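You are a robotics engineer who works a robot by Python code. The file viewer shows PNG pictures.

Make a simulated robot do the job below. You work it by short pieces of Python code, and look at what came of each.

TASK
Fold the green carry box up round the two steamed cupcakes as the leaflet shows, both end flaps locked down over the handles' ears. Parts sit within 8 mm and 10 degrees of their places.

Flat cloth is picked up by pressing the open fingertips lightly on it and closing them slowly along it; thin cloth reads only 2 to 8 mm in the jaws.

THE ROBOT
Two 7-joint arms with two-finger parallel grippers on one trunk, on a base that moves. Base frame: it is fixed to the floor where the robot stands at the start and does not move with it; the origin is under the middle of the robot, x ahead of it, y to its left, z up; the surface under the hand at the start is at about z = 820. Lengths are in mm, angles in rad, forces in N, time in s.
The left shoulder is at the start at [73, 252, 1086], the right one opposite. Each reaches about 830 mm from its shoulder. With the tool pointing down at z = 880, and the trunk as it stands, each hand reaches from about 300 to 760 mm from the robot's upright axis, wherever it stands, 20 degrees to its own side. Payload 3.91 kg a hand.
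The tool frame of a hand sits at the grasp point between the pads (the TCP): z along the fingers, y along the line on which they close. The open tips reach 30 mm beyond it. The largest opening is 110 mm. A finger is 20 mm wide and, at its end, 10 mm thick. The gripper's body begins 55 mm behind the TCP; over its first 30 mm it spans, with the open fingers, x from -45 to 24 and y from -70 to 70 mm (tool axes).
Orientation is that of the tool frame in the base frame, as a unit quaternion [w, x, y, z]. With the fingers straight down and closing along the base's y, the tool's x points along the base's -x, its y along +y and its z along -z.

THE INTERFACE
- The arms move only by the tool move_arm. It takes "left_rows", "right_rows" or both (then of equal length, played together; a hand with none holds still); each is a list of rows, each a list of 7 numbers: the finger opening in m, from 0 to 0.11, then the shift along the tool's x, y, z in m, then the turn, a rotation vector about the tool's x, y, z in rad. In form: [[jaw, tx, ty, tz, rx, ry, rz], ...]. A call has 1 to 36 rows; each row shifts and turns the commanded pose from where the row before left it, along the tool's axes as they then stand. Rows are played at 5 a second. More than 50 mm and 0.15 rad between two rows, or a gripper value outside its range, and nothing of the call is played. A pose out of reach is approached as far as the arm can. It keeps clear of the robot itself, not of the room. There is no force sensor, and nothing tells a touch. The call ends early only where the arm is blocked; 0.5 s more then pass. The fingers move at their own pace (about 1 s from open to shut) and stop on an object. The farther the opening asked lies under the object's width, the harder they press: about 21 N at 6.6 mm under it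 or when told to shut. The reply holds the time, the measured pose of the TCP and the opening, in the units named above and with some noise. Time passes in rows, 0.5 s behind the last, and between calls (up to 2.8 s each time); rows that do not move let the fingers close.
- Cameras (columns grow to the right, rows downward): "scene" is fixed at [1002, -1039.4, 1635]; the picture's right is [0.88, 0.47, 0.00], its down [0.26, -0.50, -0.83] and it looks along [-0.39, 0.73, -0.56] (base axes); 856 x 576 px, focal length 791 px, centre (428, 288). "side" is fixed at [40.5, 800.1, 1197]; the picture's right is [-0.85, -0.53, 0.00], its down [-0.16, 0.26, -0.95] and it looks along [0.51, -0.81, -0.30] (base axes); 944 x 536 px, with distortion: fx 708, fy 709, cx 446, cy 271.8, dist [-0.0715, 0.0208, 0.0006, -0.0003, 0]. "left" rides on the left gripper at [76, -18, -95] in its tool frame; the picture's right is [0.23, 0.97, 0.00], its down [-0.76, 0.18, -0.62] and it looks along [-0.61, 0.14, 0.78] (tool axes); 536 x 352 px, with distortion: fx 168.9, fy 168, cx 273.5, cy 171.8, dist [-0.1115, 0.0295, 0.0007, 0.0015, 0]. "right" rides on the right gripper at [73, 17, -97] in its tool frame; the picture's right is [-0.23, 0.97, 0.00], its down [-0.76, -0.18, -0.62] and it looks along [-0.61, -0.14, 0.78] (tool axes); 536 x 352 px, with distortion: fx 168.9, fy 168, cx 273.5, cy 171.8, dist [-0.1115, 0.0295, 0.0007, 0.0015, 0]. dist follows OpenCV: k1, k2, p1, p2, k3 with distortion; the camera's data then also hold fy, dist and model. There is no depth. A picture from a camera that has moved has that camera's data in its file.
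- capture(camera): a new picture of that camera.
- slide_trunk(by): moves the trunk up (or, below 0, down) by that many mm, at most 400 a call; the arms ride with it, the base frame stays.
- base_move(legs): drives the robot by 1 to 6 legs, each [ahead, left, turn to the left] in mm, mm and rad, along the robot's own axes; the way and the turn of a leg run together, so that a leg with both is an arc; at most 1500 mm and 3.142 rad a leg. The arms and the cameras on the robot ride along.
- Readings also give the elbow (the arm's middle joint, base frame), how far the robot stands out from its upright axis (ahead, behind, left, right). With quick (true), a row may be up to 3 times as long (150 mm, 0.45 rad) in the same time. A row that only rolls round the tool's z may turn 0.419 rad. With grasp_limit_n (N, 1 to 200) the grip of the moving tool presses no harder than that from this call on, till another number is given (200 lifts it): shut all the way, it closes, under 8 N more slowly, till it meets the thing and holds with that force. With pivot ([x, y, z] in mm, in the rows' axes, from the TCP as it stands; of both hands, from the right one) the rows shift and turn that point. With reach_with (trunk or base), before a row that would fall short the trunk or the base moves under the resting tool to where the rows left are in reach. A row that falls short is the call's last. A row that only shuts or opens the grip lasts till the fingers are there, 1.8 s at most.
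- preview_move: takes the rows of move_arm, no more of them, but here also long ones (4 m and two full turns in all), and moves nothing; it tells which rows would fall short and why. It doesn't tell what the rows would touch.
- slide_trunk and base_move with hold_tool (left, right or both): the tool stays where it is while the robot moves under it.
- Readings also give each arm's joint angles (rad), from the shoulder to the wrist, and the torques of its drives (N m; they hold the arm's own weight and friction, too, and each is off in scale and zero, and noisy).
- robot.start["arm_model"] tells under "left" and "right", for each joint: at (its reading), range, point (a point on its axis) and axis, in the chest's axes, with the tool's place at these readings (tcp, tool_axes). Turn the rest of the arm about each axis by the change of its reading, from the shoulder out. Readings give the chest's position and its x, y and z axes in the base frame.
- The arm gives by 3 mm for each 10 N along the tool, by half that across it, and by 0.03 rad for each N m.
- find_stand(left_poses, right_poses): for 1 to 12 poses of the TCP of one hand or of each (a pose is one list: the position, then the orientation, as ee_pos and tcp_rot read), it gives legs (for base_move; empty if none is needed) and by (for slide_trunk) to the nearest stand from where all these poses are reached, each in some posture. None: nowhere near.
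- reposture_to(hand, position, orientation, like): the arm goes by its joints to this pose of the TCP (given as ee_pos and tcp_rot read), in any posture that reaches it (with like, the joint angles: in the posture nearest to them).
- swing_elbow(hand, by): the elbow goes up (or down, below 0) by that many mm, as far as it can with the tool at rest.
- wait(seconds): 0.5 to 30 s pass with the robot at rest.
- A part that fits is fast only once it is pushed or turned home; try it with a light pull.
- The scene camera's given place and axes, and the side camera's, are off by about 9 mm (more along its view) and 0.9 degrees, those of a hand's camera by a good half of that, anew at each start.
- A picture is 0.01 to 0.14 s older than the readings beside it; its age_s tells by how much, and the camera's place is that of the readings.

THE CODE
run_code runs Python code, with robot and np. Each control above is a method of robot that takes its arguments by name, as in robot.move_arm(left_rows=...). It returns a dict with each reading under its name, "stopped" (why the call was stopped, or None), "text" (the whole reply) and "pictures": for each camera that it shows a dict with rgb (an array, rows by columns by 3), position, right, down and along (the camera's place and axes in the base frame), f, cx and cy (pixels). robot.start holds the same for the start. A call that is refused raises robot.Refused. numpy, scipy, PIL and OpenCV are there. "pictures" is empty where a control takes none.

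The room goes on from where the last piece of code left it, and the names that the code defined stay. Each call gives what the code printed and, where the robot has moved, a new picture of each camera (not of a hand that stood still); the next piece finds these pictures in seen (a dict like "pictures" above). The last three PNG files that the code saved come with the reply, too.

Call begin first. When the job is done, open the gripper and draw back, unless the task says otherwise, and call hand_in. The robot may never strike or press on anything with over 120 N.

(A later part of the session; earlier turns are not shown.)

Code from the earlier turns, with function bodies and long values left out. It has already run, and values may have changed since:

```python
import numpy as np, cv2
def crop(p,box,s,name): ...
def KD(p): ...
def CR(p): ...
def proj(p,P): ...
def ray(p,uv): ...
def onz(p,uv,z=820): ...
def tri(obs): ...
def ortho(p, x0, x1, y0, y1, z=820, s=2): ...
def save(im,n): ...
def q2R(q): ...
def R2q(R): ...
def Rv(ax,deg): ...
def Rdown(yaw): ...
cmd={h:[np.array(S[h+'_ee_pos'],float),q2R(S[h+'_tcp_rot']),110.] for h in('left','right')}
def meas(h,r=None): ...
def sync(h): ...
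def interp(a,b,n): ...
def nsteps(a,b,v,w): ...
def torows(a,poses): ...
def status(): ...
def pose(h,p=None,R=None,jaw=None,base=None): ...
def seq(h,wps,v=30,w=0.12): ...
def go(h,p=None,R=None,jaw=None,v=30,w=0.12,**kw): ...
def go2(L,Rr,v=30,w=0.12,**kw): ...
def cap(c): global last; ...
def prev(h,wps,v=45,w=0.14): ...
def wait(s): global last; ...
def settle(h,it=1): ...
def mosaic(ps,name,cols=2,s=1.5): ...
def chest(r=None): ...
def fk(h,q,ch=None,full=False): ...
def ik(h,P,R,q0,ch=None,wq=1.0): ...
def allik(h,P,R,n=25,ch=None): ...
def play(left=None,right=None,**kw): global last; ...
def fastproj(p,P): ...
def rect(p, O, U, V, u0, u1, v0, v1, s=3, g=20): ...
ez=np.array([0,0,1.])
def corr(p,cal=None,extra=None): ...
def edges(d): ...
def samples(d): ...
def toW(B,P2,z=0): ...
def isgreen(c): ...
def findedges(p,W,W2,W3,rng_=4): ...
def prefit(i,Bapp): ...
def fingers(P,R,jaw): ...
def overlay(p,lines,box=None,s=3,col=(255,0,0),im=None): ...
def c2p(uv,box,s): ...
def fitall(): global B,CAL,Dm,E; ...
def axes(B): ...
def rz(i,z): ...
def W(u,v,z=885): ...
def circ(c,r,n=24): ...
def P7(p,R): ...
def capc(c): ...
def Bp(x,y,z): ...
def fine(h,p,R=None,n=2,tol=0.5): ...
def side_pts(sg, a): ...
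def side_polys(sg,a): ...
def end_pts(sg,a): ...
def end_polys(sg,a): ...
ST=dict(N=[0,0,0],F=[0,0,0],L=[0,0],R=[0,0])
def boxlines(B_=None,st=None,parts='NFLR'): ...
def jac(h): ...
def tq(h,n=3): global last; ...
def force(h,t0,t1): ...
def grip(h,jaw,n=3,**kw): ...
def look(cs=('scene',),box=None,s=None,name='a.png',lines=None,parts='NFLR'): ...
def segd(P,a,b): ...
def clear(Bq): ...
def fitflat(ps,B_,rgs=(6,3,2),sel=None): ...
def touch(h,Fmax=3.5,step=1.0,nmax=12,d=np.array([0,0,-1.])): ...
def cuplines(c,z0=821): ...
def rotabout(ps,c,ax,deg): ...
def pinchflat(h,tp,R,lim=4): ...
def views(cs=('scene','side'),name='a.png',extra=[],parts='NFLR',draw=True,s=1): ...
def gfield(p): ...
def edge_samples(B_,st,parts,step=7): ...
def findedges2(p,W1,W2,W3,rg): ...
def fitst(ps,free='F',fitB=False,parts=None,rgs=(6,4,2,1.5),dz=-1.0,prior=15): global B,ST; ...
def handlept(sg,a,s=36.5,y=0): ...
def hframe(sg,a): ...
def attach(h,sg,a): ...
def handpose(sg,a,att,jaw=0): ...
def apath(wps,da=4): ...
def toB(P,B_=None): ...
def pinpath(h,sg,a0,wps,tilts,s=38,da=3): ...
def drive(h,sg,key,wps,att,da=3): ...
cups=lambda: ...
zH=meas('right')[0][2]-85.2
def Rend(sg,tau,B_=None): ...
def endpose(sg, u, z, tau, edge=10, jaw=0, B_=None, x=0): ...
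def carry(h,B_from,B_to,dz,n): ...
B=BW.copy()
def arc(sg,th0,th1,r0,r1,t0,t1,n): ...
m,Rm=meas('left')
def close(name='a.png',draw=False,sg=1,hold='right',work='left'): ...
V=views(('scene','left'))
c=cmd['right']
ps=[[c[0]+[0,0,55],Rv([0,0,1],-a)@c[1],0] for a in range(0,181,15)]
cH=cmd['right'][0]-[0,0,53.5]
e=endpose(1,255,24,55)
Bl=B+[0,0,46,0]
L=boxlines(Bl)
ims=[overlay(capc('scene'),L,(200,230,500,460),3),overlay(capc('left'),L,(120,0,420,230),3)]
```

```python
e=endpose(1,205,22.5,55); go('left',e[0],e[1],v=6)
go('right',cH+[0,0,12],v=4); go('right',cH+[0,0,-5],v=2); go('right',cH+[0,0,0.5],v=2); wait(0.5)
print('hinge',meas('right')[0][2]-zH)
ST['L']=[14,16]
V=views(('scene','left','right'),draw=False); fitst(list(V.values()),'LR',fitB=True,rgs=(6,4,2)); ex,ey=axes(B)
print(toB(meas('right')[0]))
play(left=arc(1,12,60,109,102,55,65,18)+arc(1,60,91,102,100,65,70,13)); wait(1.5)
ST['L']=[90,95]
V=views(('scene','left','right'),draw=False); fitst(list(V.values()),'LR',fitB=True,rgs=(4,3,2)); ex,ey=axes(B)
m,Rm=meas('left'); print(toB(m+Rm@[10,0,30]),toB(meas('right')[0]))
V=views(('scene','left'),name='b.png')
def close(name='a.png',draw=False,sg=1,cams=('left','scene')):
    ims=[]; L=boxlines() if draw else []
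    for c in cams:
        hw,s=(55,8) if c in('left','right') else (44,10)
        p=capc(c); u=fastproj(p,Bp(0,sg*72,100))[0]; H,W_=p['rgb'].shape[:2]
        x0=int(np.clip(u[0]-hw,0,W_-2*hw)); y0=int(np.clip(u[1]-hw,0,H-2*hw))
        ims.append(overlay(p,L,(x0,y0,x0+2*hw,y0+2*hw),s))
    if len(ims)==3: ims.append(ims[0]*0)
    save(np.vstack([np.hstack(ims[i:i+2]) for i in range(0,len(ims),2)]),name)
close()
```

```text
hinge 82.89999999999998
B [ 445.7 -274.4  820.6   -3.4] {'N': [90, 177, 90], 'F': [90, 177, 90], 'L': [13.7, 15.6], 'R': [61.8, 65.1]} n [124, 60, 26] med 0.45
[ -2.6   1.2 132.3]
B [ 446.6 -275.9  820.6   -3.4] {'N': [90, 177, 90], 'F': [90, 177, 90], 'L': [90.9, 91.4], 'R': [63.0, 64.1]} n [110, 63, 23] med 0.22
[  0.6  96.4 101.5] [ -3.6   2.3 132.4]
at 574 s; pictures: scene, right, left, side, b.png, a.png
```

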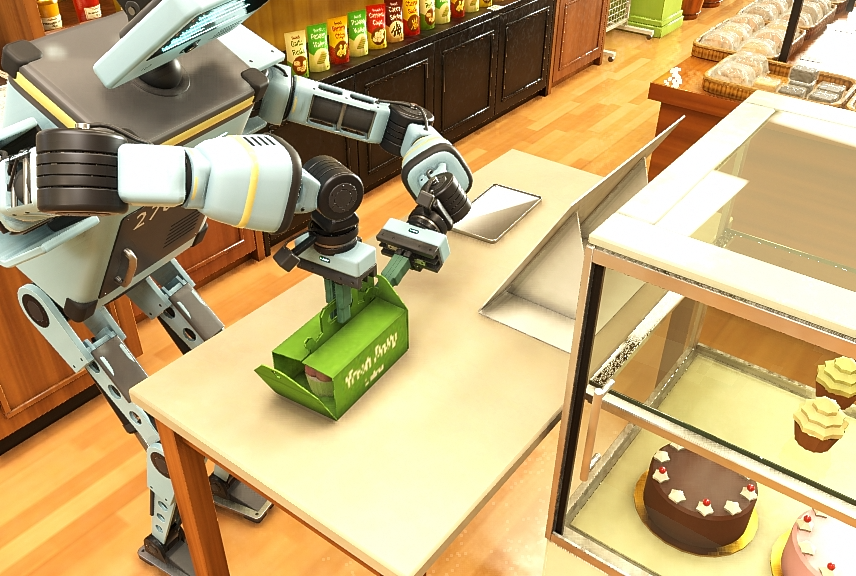

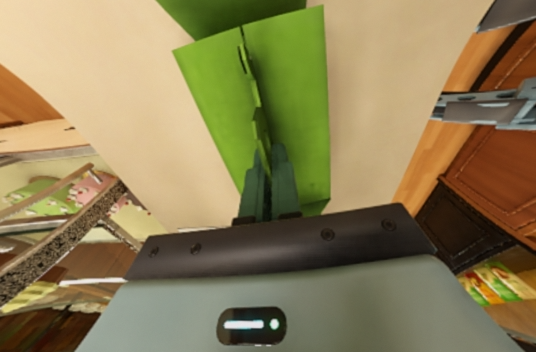

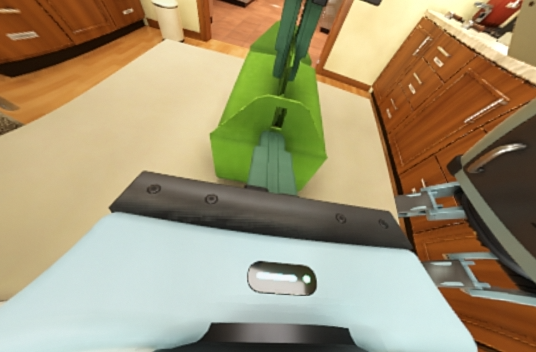

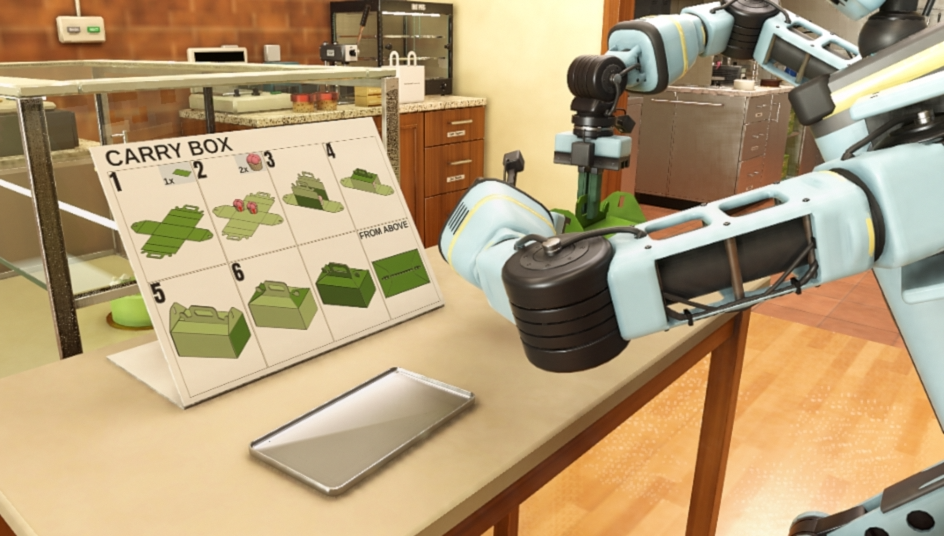

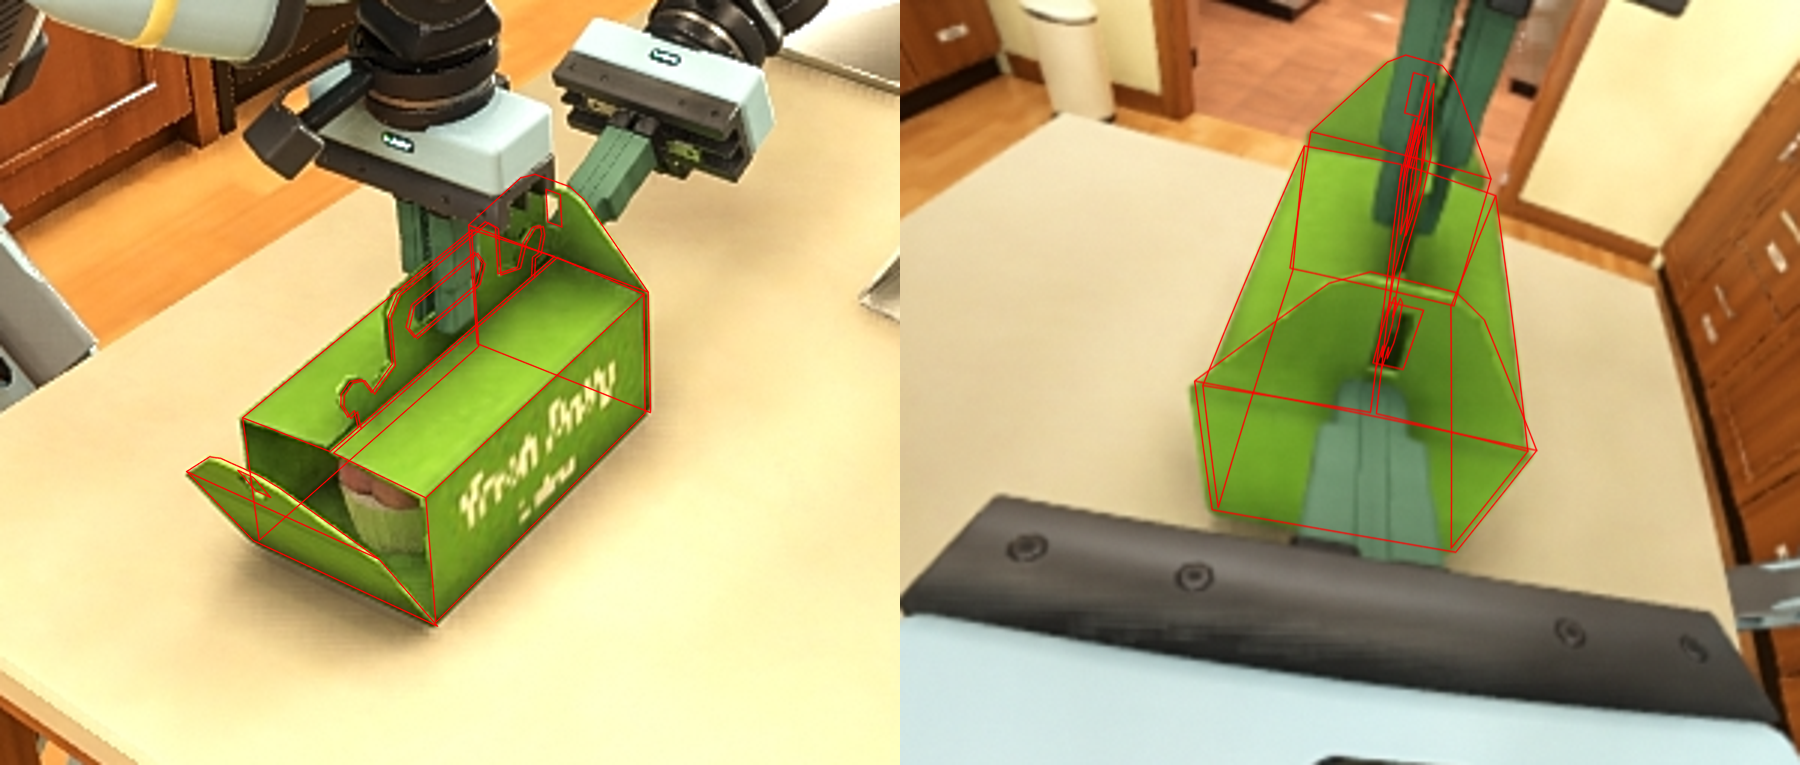

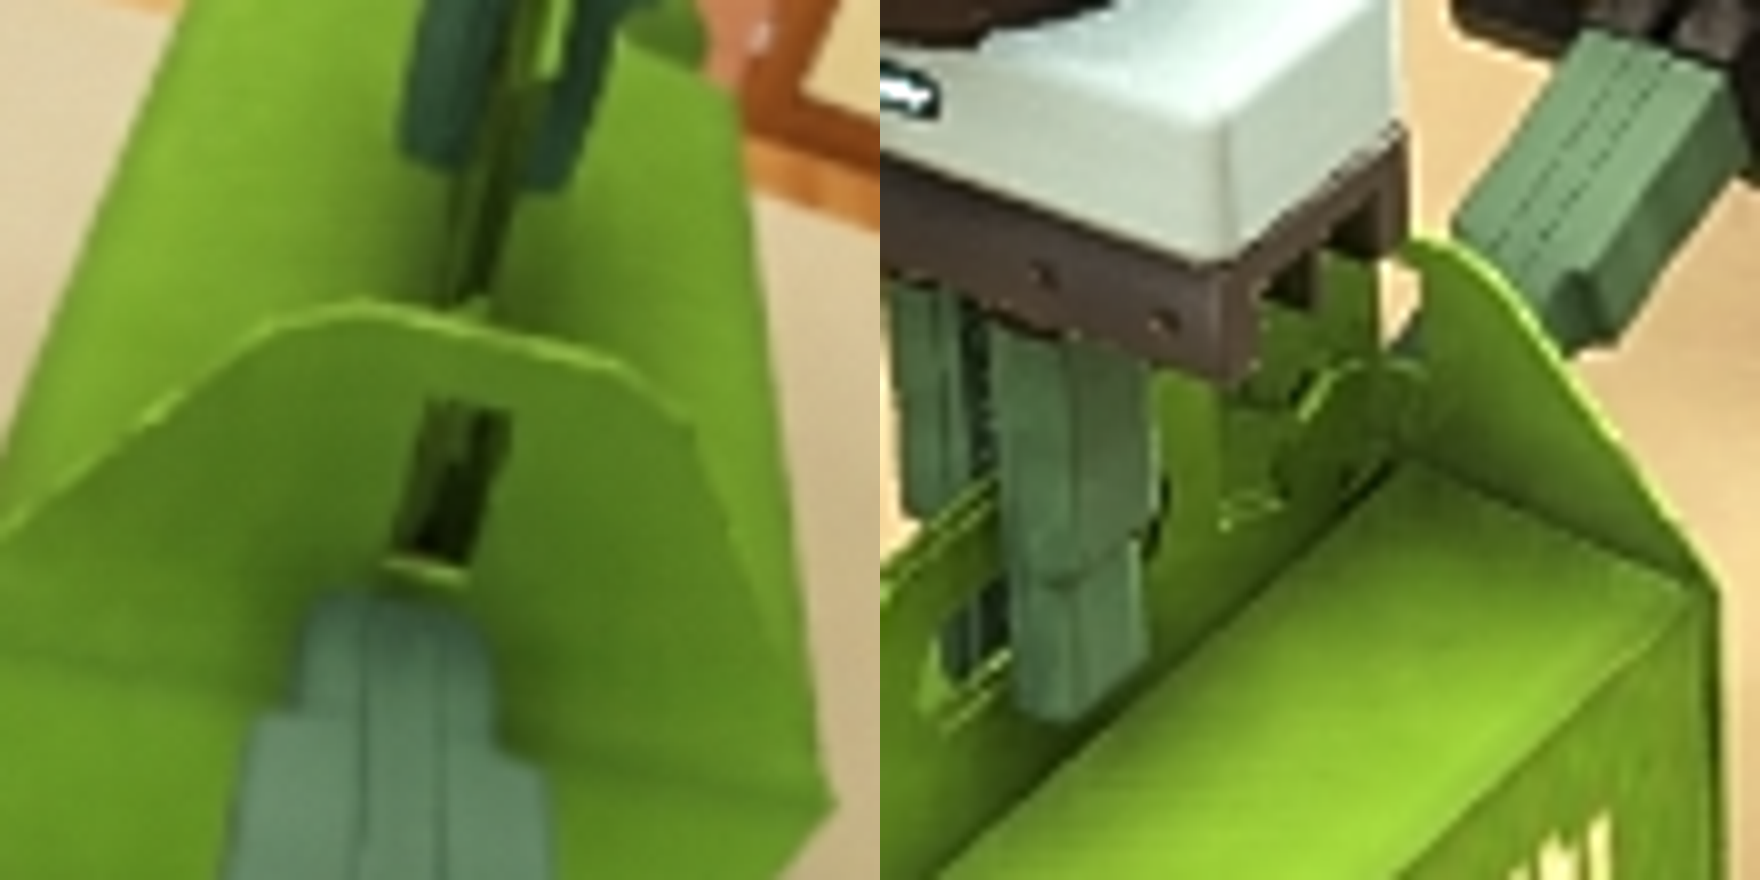

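```python
go('right',cmd['right'][0]+3.5*ex,v=1); wait(0.8)
V=views(('scene','left','right'),draw=False); fitst(list(V.values()),'NFL',fitB=True,rgs=(3,2)); ex,ey=axes(B)
print(toB(meas('right')[0]),handlept(-1,ST['N'],0),handlept(1,ST['F'],0))
def enh(im,lo=1,hi=99.5,g=0.7):
    f=im.astype(float); a,b=np.percentile(f,lo),np.percentile(f[...,1],hi); return (np.clip((f-a)/(b-a),0,1)**g*255).astype(np.uint8)
def avgcap(c,n=4):
    ps=[capc(c) for i in range(n)]; p=dict(ps[-1]); p['rgb']=np.mean([q['rgb'] for q in ps],0).round().astype(np.uint8); return p
p=avgcap('left')
a=enh(rect(p,Bp(0,96,0),-ex,ez,-25,25,90,150,s=14,g=5)); b=enh(rect(p,Bp(0,80,0),-ex,ez,-25,25,80,140,s=14,g=5))
save(np.hstack([a,b]),'a.png')
```

```text
B [ 447.8 -276.3  820.6   -3.3] {'N': [90.8, 175.5, 87.4], 'F': [88.0, 177.8, 97.0], 'L': [90.8, 91.2], 'R': [63.0, 64.1]} n [114, 74, 20] med 0.2
[ -2.    1.3 134.2] [ 0.1  0.  84.3] [ 3.8  0.  82. ]
at 576 s; pictures: scene, right, side, a.png
```

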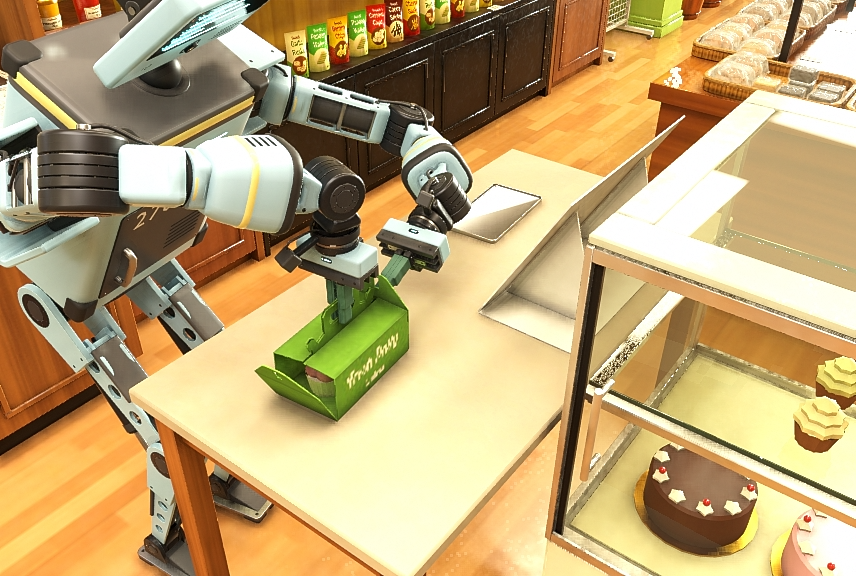

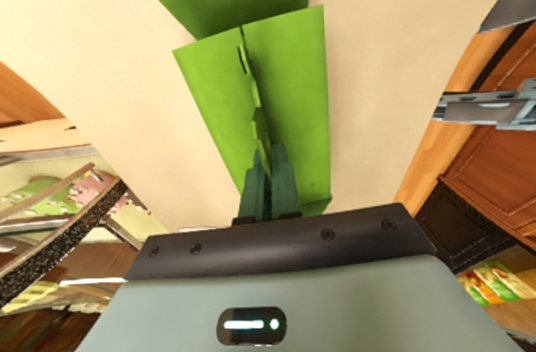

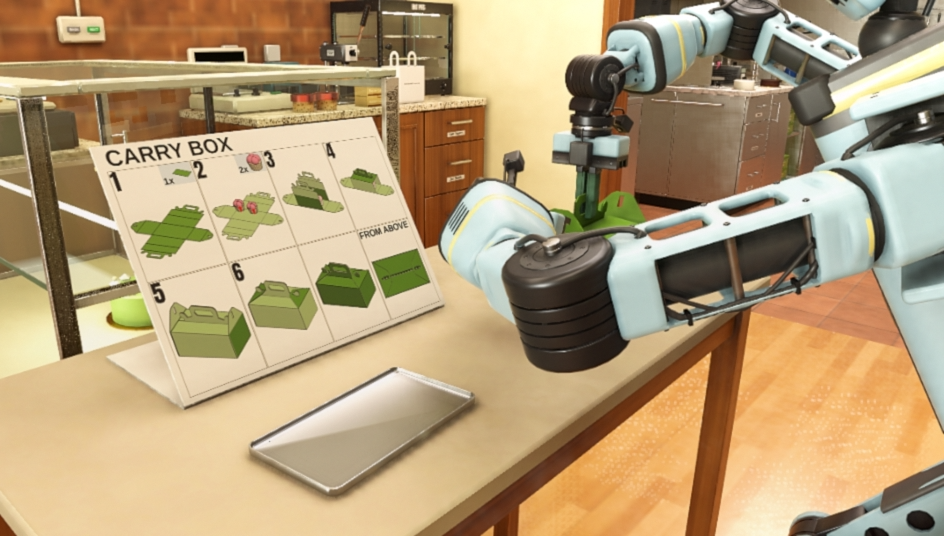

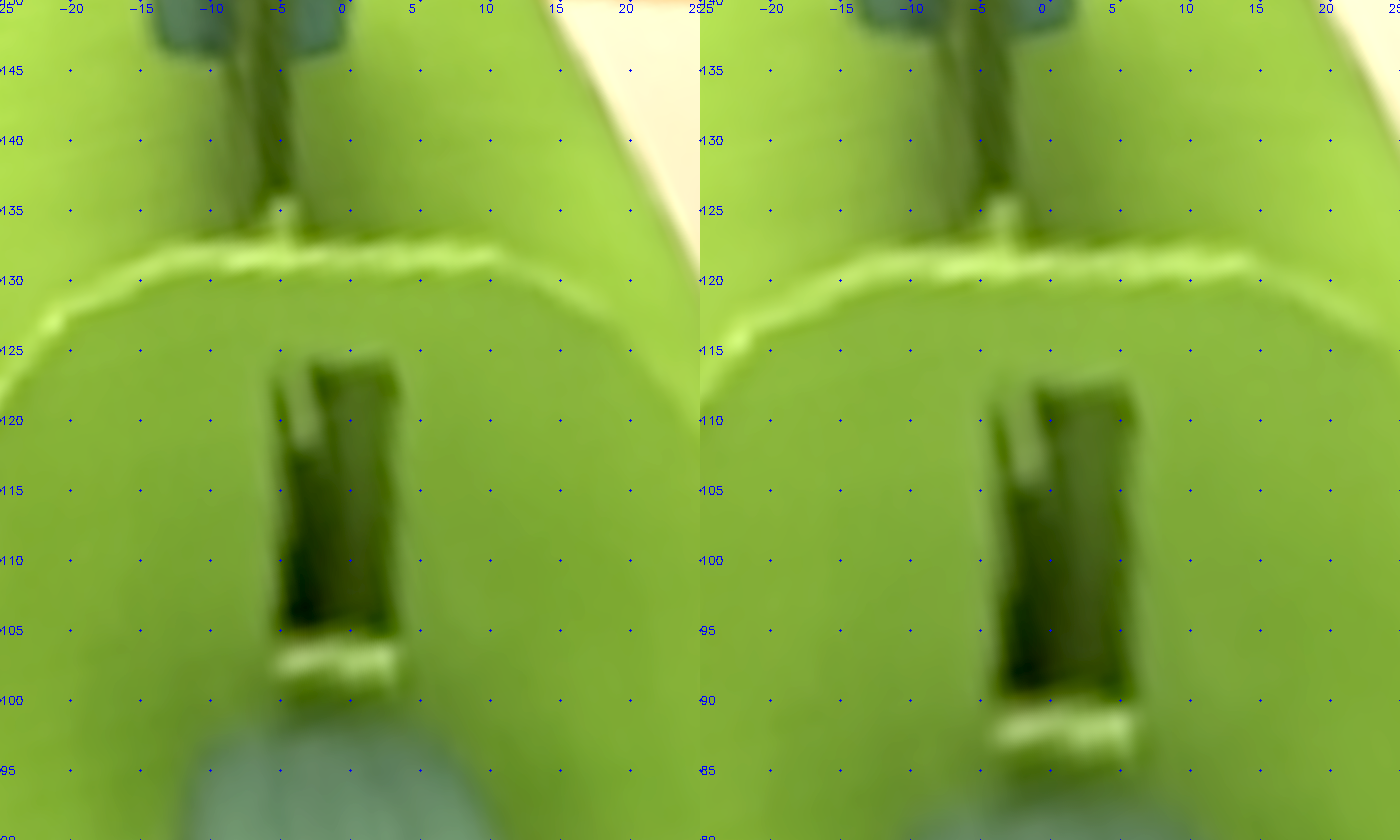

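```python
go('right',cmd['right'][0]+[0,0,-2.5],v=1); wait(0.5); print('hinge',meas('right')[0][2]-zH)
XO=0.5
def fpose(a,r,edge,du=0,tau=70,jaw=18,wall=90.5):
    w=np.radians(wall); a=np.radians(a)
    u=96+82*np.cos(w)+du+r*np.cos(a)+1.0*np.sin(a); z=82*np.sin(w)+r*np.sin(a)-1.0*np.cos(a)
    return endpose(1,u,z,tau,edge,jaw,x=XO)
def goc(h,e,v=3,w=0.05,**kw):
    return go(h,e[0]+OFF[h],e[1],e[2],v=v,w=w,**kw)
OFF={'left':np.zeros(3),'right':np.zeros(3)}
sync('left')
goc('left',endpose(1,165,100,70,10,0),v=8)
e=endpose(1,165,118,70,10,18,x=XO); goc('left',e,v=8); fine('left',e[0],e[1]); OFF['left']=cmd['left'][0]-meas('left')[0]; print(OFF)
ROFF=cmd['left'][1]@meas('left')[1].T
def run(ps): return play(left=[[p[0]+OFF['left'],ROFF@p[1],p[2]] for p in ps])
ps=[fpose(w+8,44,10,wall=w) for w in np.linspace(62,90,12)]+[fpose(a,44,10) for a in(101,104,107,110)]
ps+=[fpose(a,24+(a-110)*0.25,-10) for a in(113,116,119,122,125,128)]
run(ps); wait(0.5)
m,Rm=meas('left'); print('lower edge',toB(m+Rm@[-10,0,30]),'want',toB(ps[-1][0]+ps[-1][1]@[-10,0,30]))
ST['L']=[90,128]; close()
```

```text
hinge 81.10000000000002
{'left': array([ 0.7, -0.7,  1.4]), 'right': array([0., 0., 0.])}
lower edge [  0.9  80.8 105.3] want [  0.5  78.5 105.1]
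at 588 s; pictures: scene, right, left, side, a.png
```

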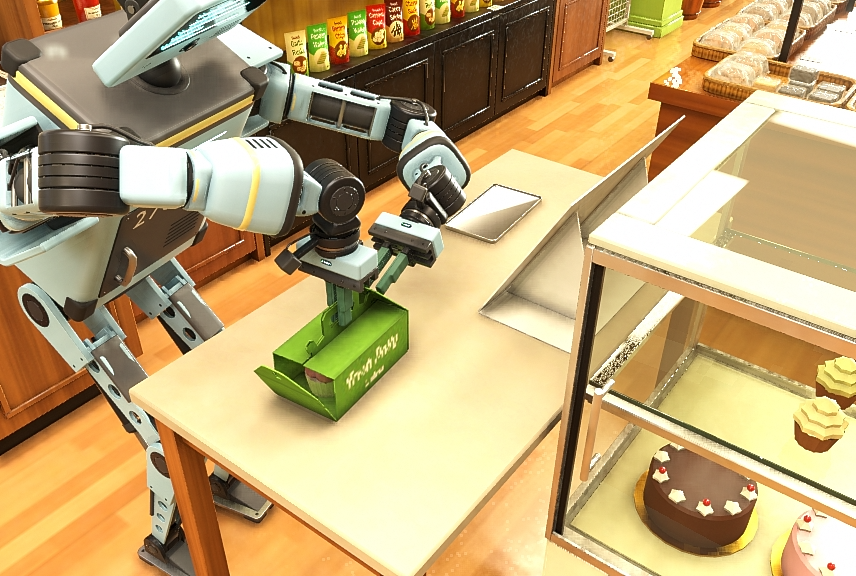

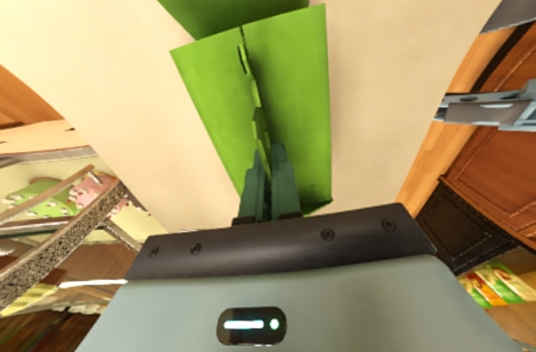

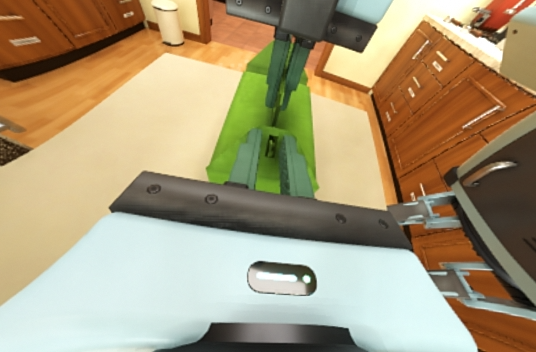

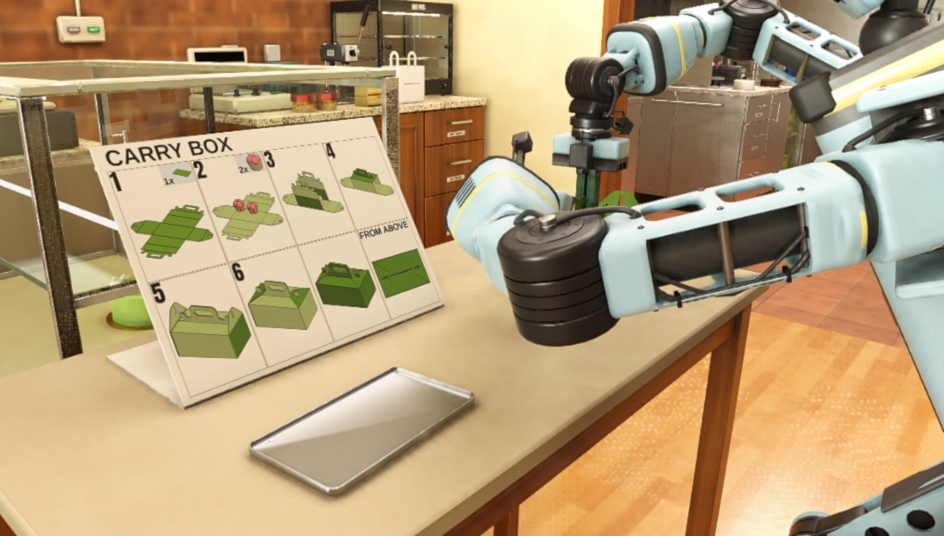

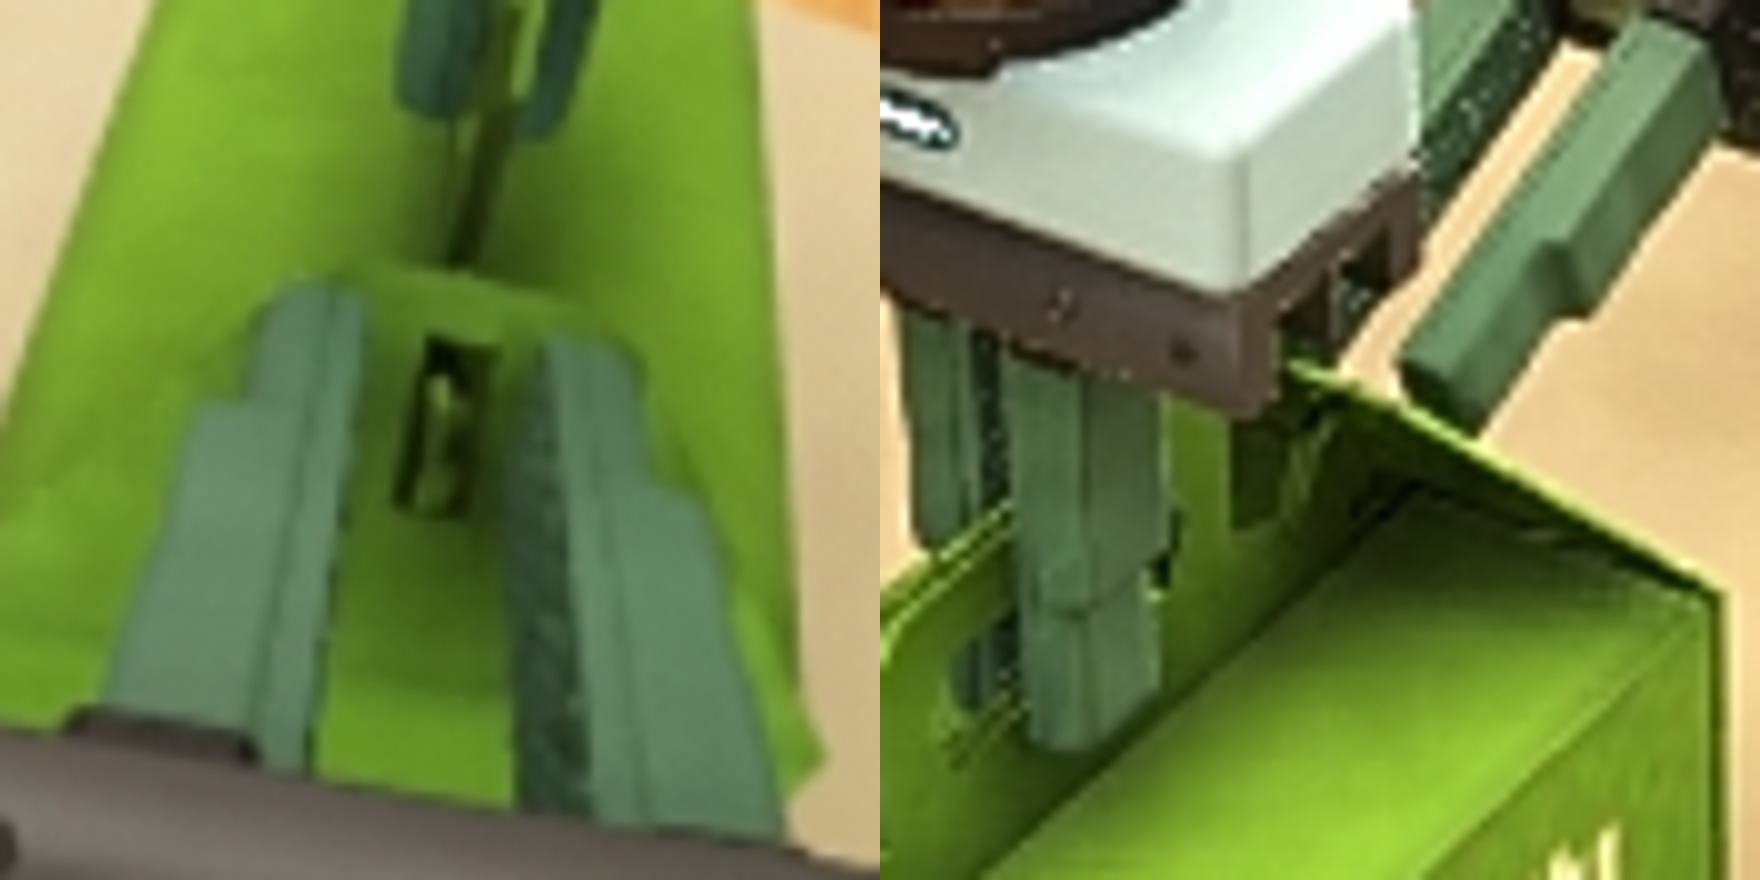

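```python
def ledge():
    m,Rm=meas('left'); return toB(m+Rm@[-10,0,30])
def Fb(h,t0,t1): return force(h,t0,t1)@Rv([0,0,1],B[3])
OFF['left']+= -1.2*ey
tl0,_=tq('left',2)
for a,r,du in[(132,29.5,0),(137,30,1),(142,30,2),(147,30,3),(152,30,3),(156,30,2.5),(159,30,1.5)]:
    e=fpose(a,r,-10,du); run([e]); tl1,_=tq('left',1)
    F=Fb('left',tl0,tl1); print(a,'edge',ledge(),'want',toB(e[0]+e[1]@[-10,0,30]),'F',F,'hinge',round(meas('right')[0][2]-zH,1))
    if np.linalg.norm(F)>8: break
ST['L']=[90,158]; close()
```

```text
132 edge [  2.5  77.6 105.2] want [  0.5  76.3 104.6] F [-1.2  4.   0.1] hinge 80.7
137 edge [  2.2  74.4 103.8] want [  0.5  75.  103.2] F [ 1.  -0.9  0. ] hinge 80.4
142 edge [  1.4  72.9 102.6] want [  0.5  74.3 101.3] F [ 1.1 -0.6  0.1] hinge 80.4
147 edge [  0.7  72.1 100.1] want [ 0.5 73.7 99.2] F [ 2.4 -2.   0.8] hinge 81.2
152 edge [-0.1 71.  97.6] want [ 0.5 72.3 97. ] F [ 1.4 -3.1  0.4] hinge 81.0
156 edge [ 0.  69.5 94.6] want [ 0.5 70.8 95.1] F [ 1.5 -2.7  2.2] hinge 79.7
159 edge [-0.1 68.9 95.3] want [ 0.5 69.1 93.7] F [ 0.6 -1.6  4.3] hinge 79.6
at 597 s; pictures: scene, left, side, a.png
```

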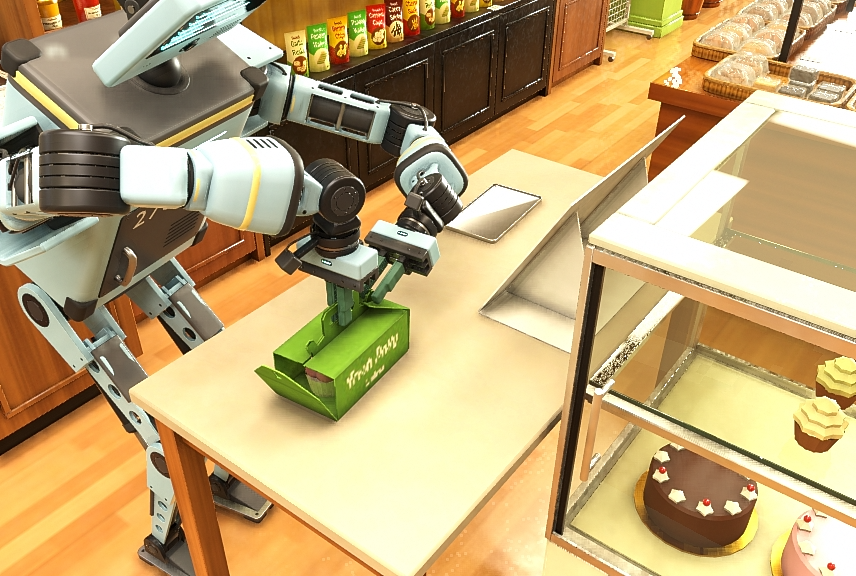

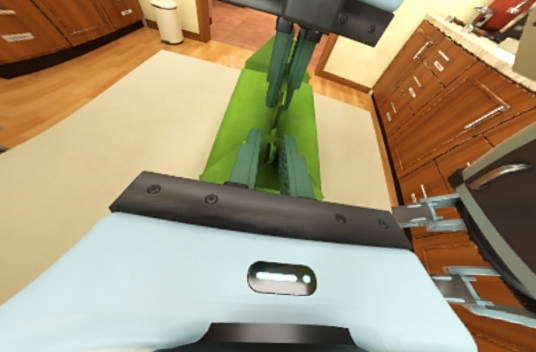

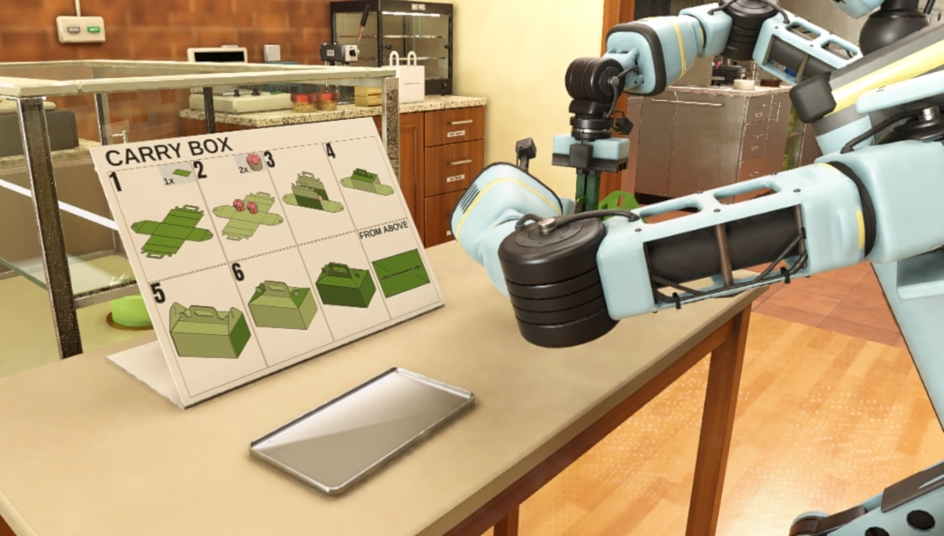

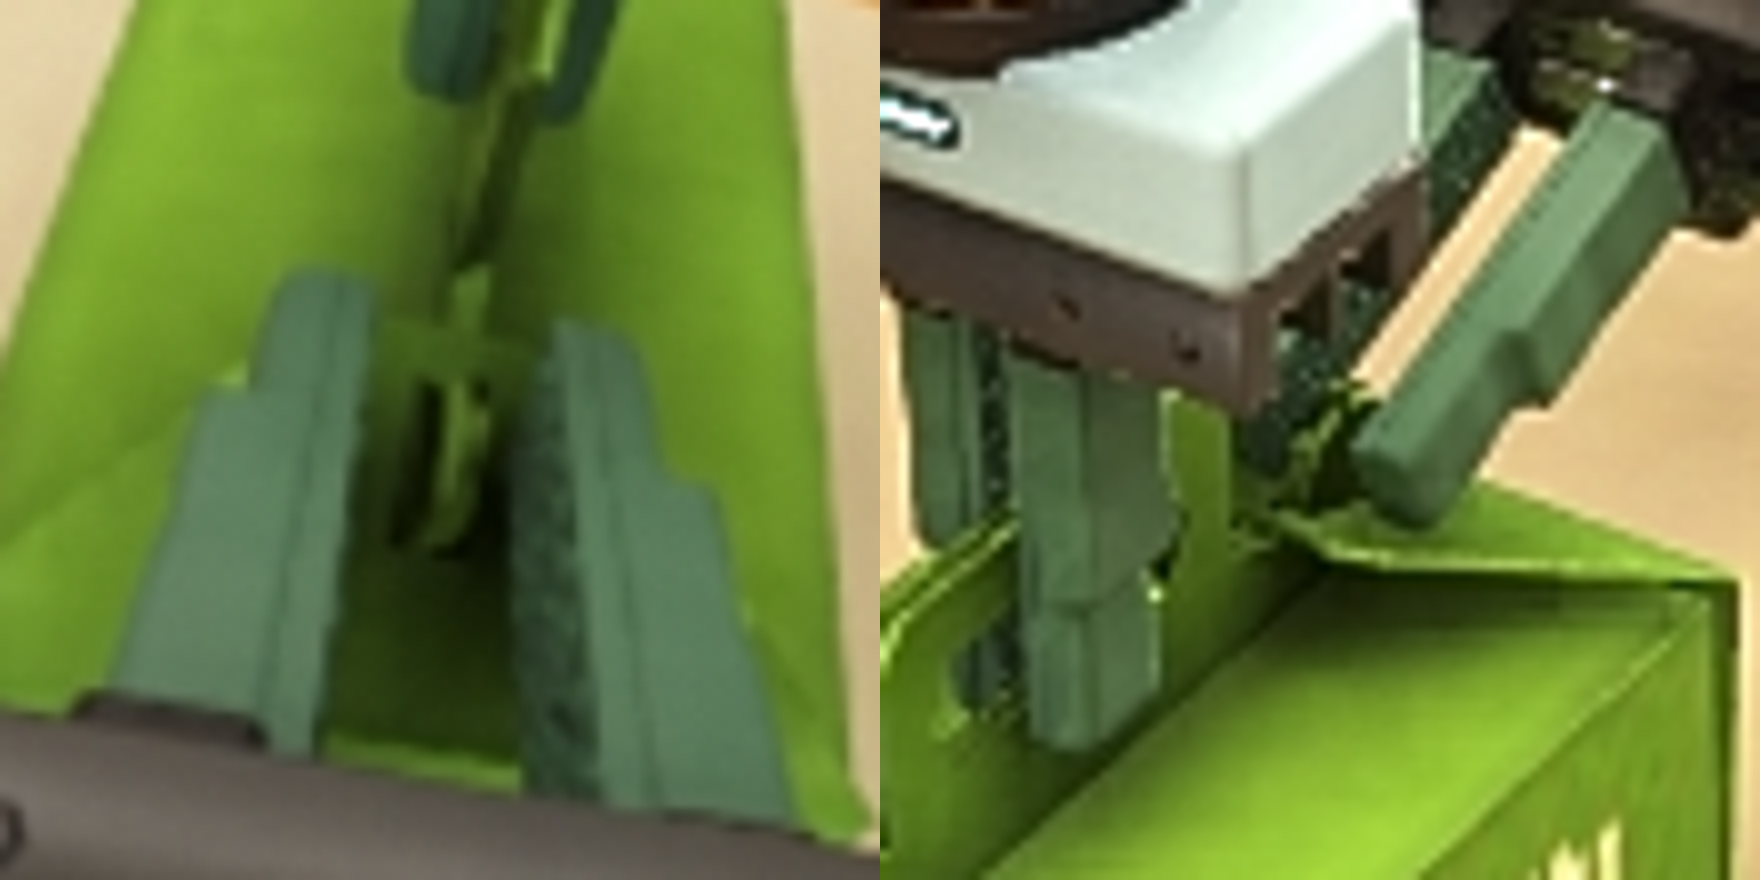

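```python
import inspect
status()
print(B, ST, XO, OFF, ROFF)
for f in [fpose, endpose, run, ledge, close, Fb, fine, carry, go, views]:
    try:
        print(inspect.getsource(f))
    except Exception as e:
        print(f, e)
print(ledge())
close('c0',False)
```

```text
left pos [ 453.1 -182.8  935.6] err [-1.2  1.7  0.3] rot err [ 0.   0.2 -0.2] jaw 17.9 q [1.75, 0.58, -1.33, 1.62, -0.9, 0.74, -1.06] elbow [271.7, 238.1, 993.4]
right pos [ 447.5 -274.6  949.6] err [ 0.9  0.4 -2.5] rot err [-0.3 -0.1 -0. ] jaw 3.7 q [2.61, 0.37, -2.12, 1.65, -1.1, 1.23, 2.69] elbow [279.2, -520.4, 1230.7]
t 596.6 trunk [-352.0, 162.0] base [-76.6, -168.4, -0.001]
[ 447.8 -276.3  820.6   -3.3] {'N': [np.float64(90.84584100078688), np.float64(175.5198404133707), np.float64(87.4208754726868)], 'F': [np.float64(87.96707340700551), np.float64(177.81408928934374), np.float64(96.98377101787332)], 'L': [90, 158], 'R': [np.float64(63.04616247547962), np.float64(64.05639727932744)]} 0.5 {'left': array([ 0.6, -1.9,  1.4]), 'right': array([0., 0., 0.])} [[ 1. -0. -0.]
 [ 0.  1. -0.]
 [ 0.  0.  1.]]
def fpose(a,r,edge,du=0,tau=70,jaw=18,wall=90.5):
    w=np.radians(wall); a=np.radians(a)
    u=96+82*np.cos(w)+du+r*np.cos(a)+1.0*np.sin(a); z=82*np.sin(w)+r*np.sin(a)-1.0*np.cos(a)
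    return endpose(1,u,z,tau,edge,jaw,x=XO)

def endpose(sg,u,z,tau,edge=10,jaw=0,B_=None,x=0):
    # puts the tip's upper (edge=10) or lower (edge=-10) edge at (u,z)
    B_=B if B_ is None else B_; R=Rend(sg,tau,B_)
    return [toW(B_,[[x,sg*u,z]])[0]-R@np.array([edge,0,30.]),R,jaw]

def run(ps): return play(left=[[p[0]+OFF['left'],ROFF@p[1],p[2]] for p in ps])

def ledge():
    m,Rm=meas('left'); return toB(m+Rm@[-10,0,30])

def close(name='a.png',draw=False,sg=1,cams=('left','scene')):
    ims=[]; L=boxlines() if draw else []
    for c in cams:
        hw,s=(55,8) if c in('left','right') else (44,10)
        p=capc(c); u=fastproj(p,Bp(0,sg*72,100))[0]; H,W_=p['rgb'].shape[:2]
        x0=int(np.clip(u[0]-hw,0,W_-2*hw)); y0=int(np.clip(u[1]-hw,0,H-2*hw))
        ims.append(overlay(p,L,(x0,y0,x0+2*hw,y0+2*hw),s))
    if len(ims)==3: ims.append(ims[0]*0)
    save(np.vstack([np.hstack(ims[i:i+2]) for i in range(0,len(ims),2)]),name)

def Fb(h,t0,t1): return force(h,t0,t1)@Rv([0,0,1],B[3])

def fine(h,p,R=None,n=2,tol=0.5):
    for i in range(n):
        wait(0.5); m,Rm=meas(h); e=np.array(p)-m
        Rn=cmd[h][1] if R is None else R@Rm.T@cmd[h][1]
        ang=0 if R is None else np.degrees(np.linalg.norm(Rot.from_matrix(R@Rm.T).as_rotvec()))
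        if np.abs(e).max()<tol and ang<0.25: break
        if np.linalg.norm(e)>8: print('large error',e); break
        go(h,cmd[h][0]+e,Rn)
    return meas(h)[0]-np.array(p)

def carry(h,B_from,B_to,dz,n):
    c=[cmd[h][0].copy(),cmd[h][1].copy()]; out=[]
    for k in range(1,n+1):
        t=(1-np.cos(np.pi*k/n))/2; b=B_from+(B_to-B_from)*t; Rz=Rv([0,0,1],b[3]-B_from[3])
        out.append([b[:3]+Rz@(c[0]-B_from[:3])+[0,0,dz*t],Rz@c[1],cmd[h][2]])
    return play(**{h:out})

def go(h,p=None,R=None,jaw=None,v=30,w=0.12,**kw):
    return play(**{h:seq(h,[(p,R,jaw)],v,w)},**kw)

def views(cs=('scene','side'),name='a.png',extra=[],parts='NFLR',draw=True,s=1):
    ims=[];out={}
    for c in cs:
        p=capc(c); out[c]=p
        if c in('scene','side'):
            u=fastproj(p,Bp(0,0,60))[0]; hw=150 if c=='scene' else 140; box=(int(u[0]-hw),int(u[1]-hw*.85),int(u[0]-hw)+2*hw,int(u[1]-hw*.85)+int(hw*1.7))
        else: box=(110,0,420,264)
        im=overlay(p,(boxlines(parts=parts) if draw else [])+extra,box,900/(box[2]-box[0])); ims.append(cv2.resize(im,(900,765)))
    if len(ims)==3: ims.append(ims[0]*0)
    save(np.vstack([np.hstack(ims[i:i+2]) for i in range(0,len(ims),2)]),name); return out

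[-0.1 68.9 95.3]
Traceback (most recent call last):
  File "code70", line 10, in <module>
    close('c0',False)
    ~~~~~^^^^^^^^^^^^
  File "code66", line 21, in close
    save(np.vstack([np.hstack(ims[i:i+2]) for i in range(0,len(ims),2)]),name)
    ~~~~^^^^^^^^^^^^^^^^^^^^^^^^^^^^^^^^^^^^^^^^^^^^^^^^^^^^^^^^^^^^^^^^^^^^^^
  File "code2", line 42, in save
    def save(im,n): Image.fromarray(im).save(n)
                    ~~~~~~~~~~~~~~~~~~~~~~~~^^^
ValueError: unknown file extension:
at 597 s; pictures: none, as the robot has not moved
```

```python
close('c0.png',False,1,('left','scene','right','side'))
V=views(('scene','left','right','side'),'v0.png',draw=False)
```

```text
at 597 s; pictures: c0.png, v0.png
```

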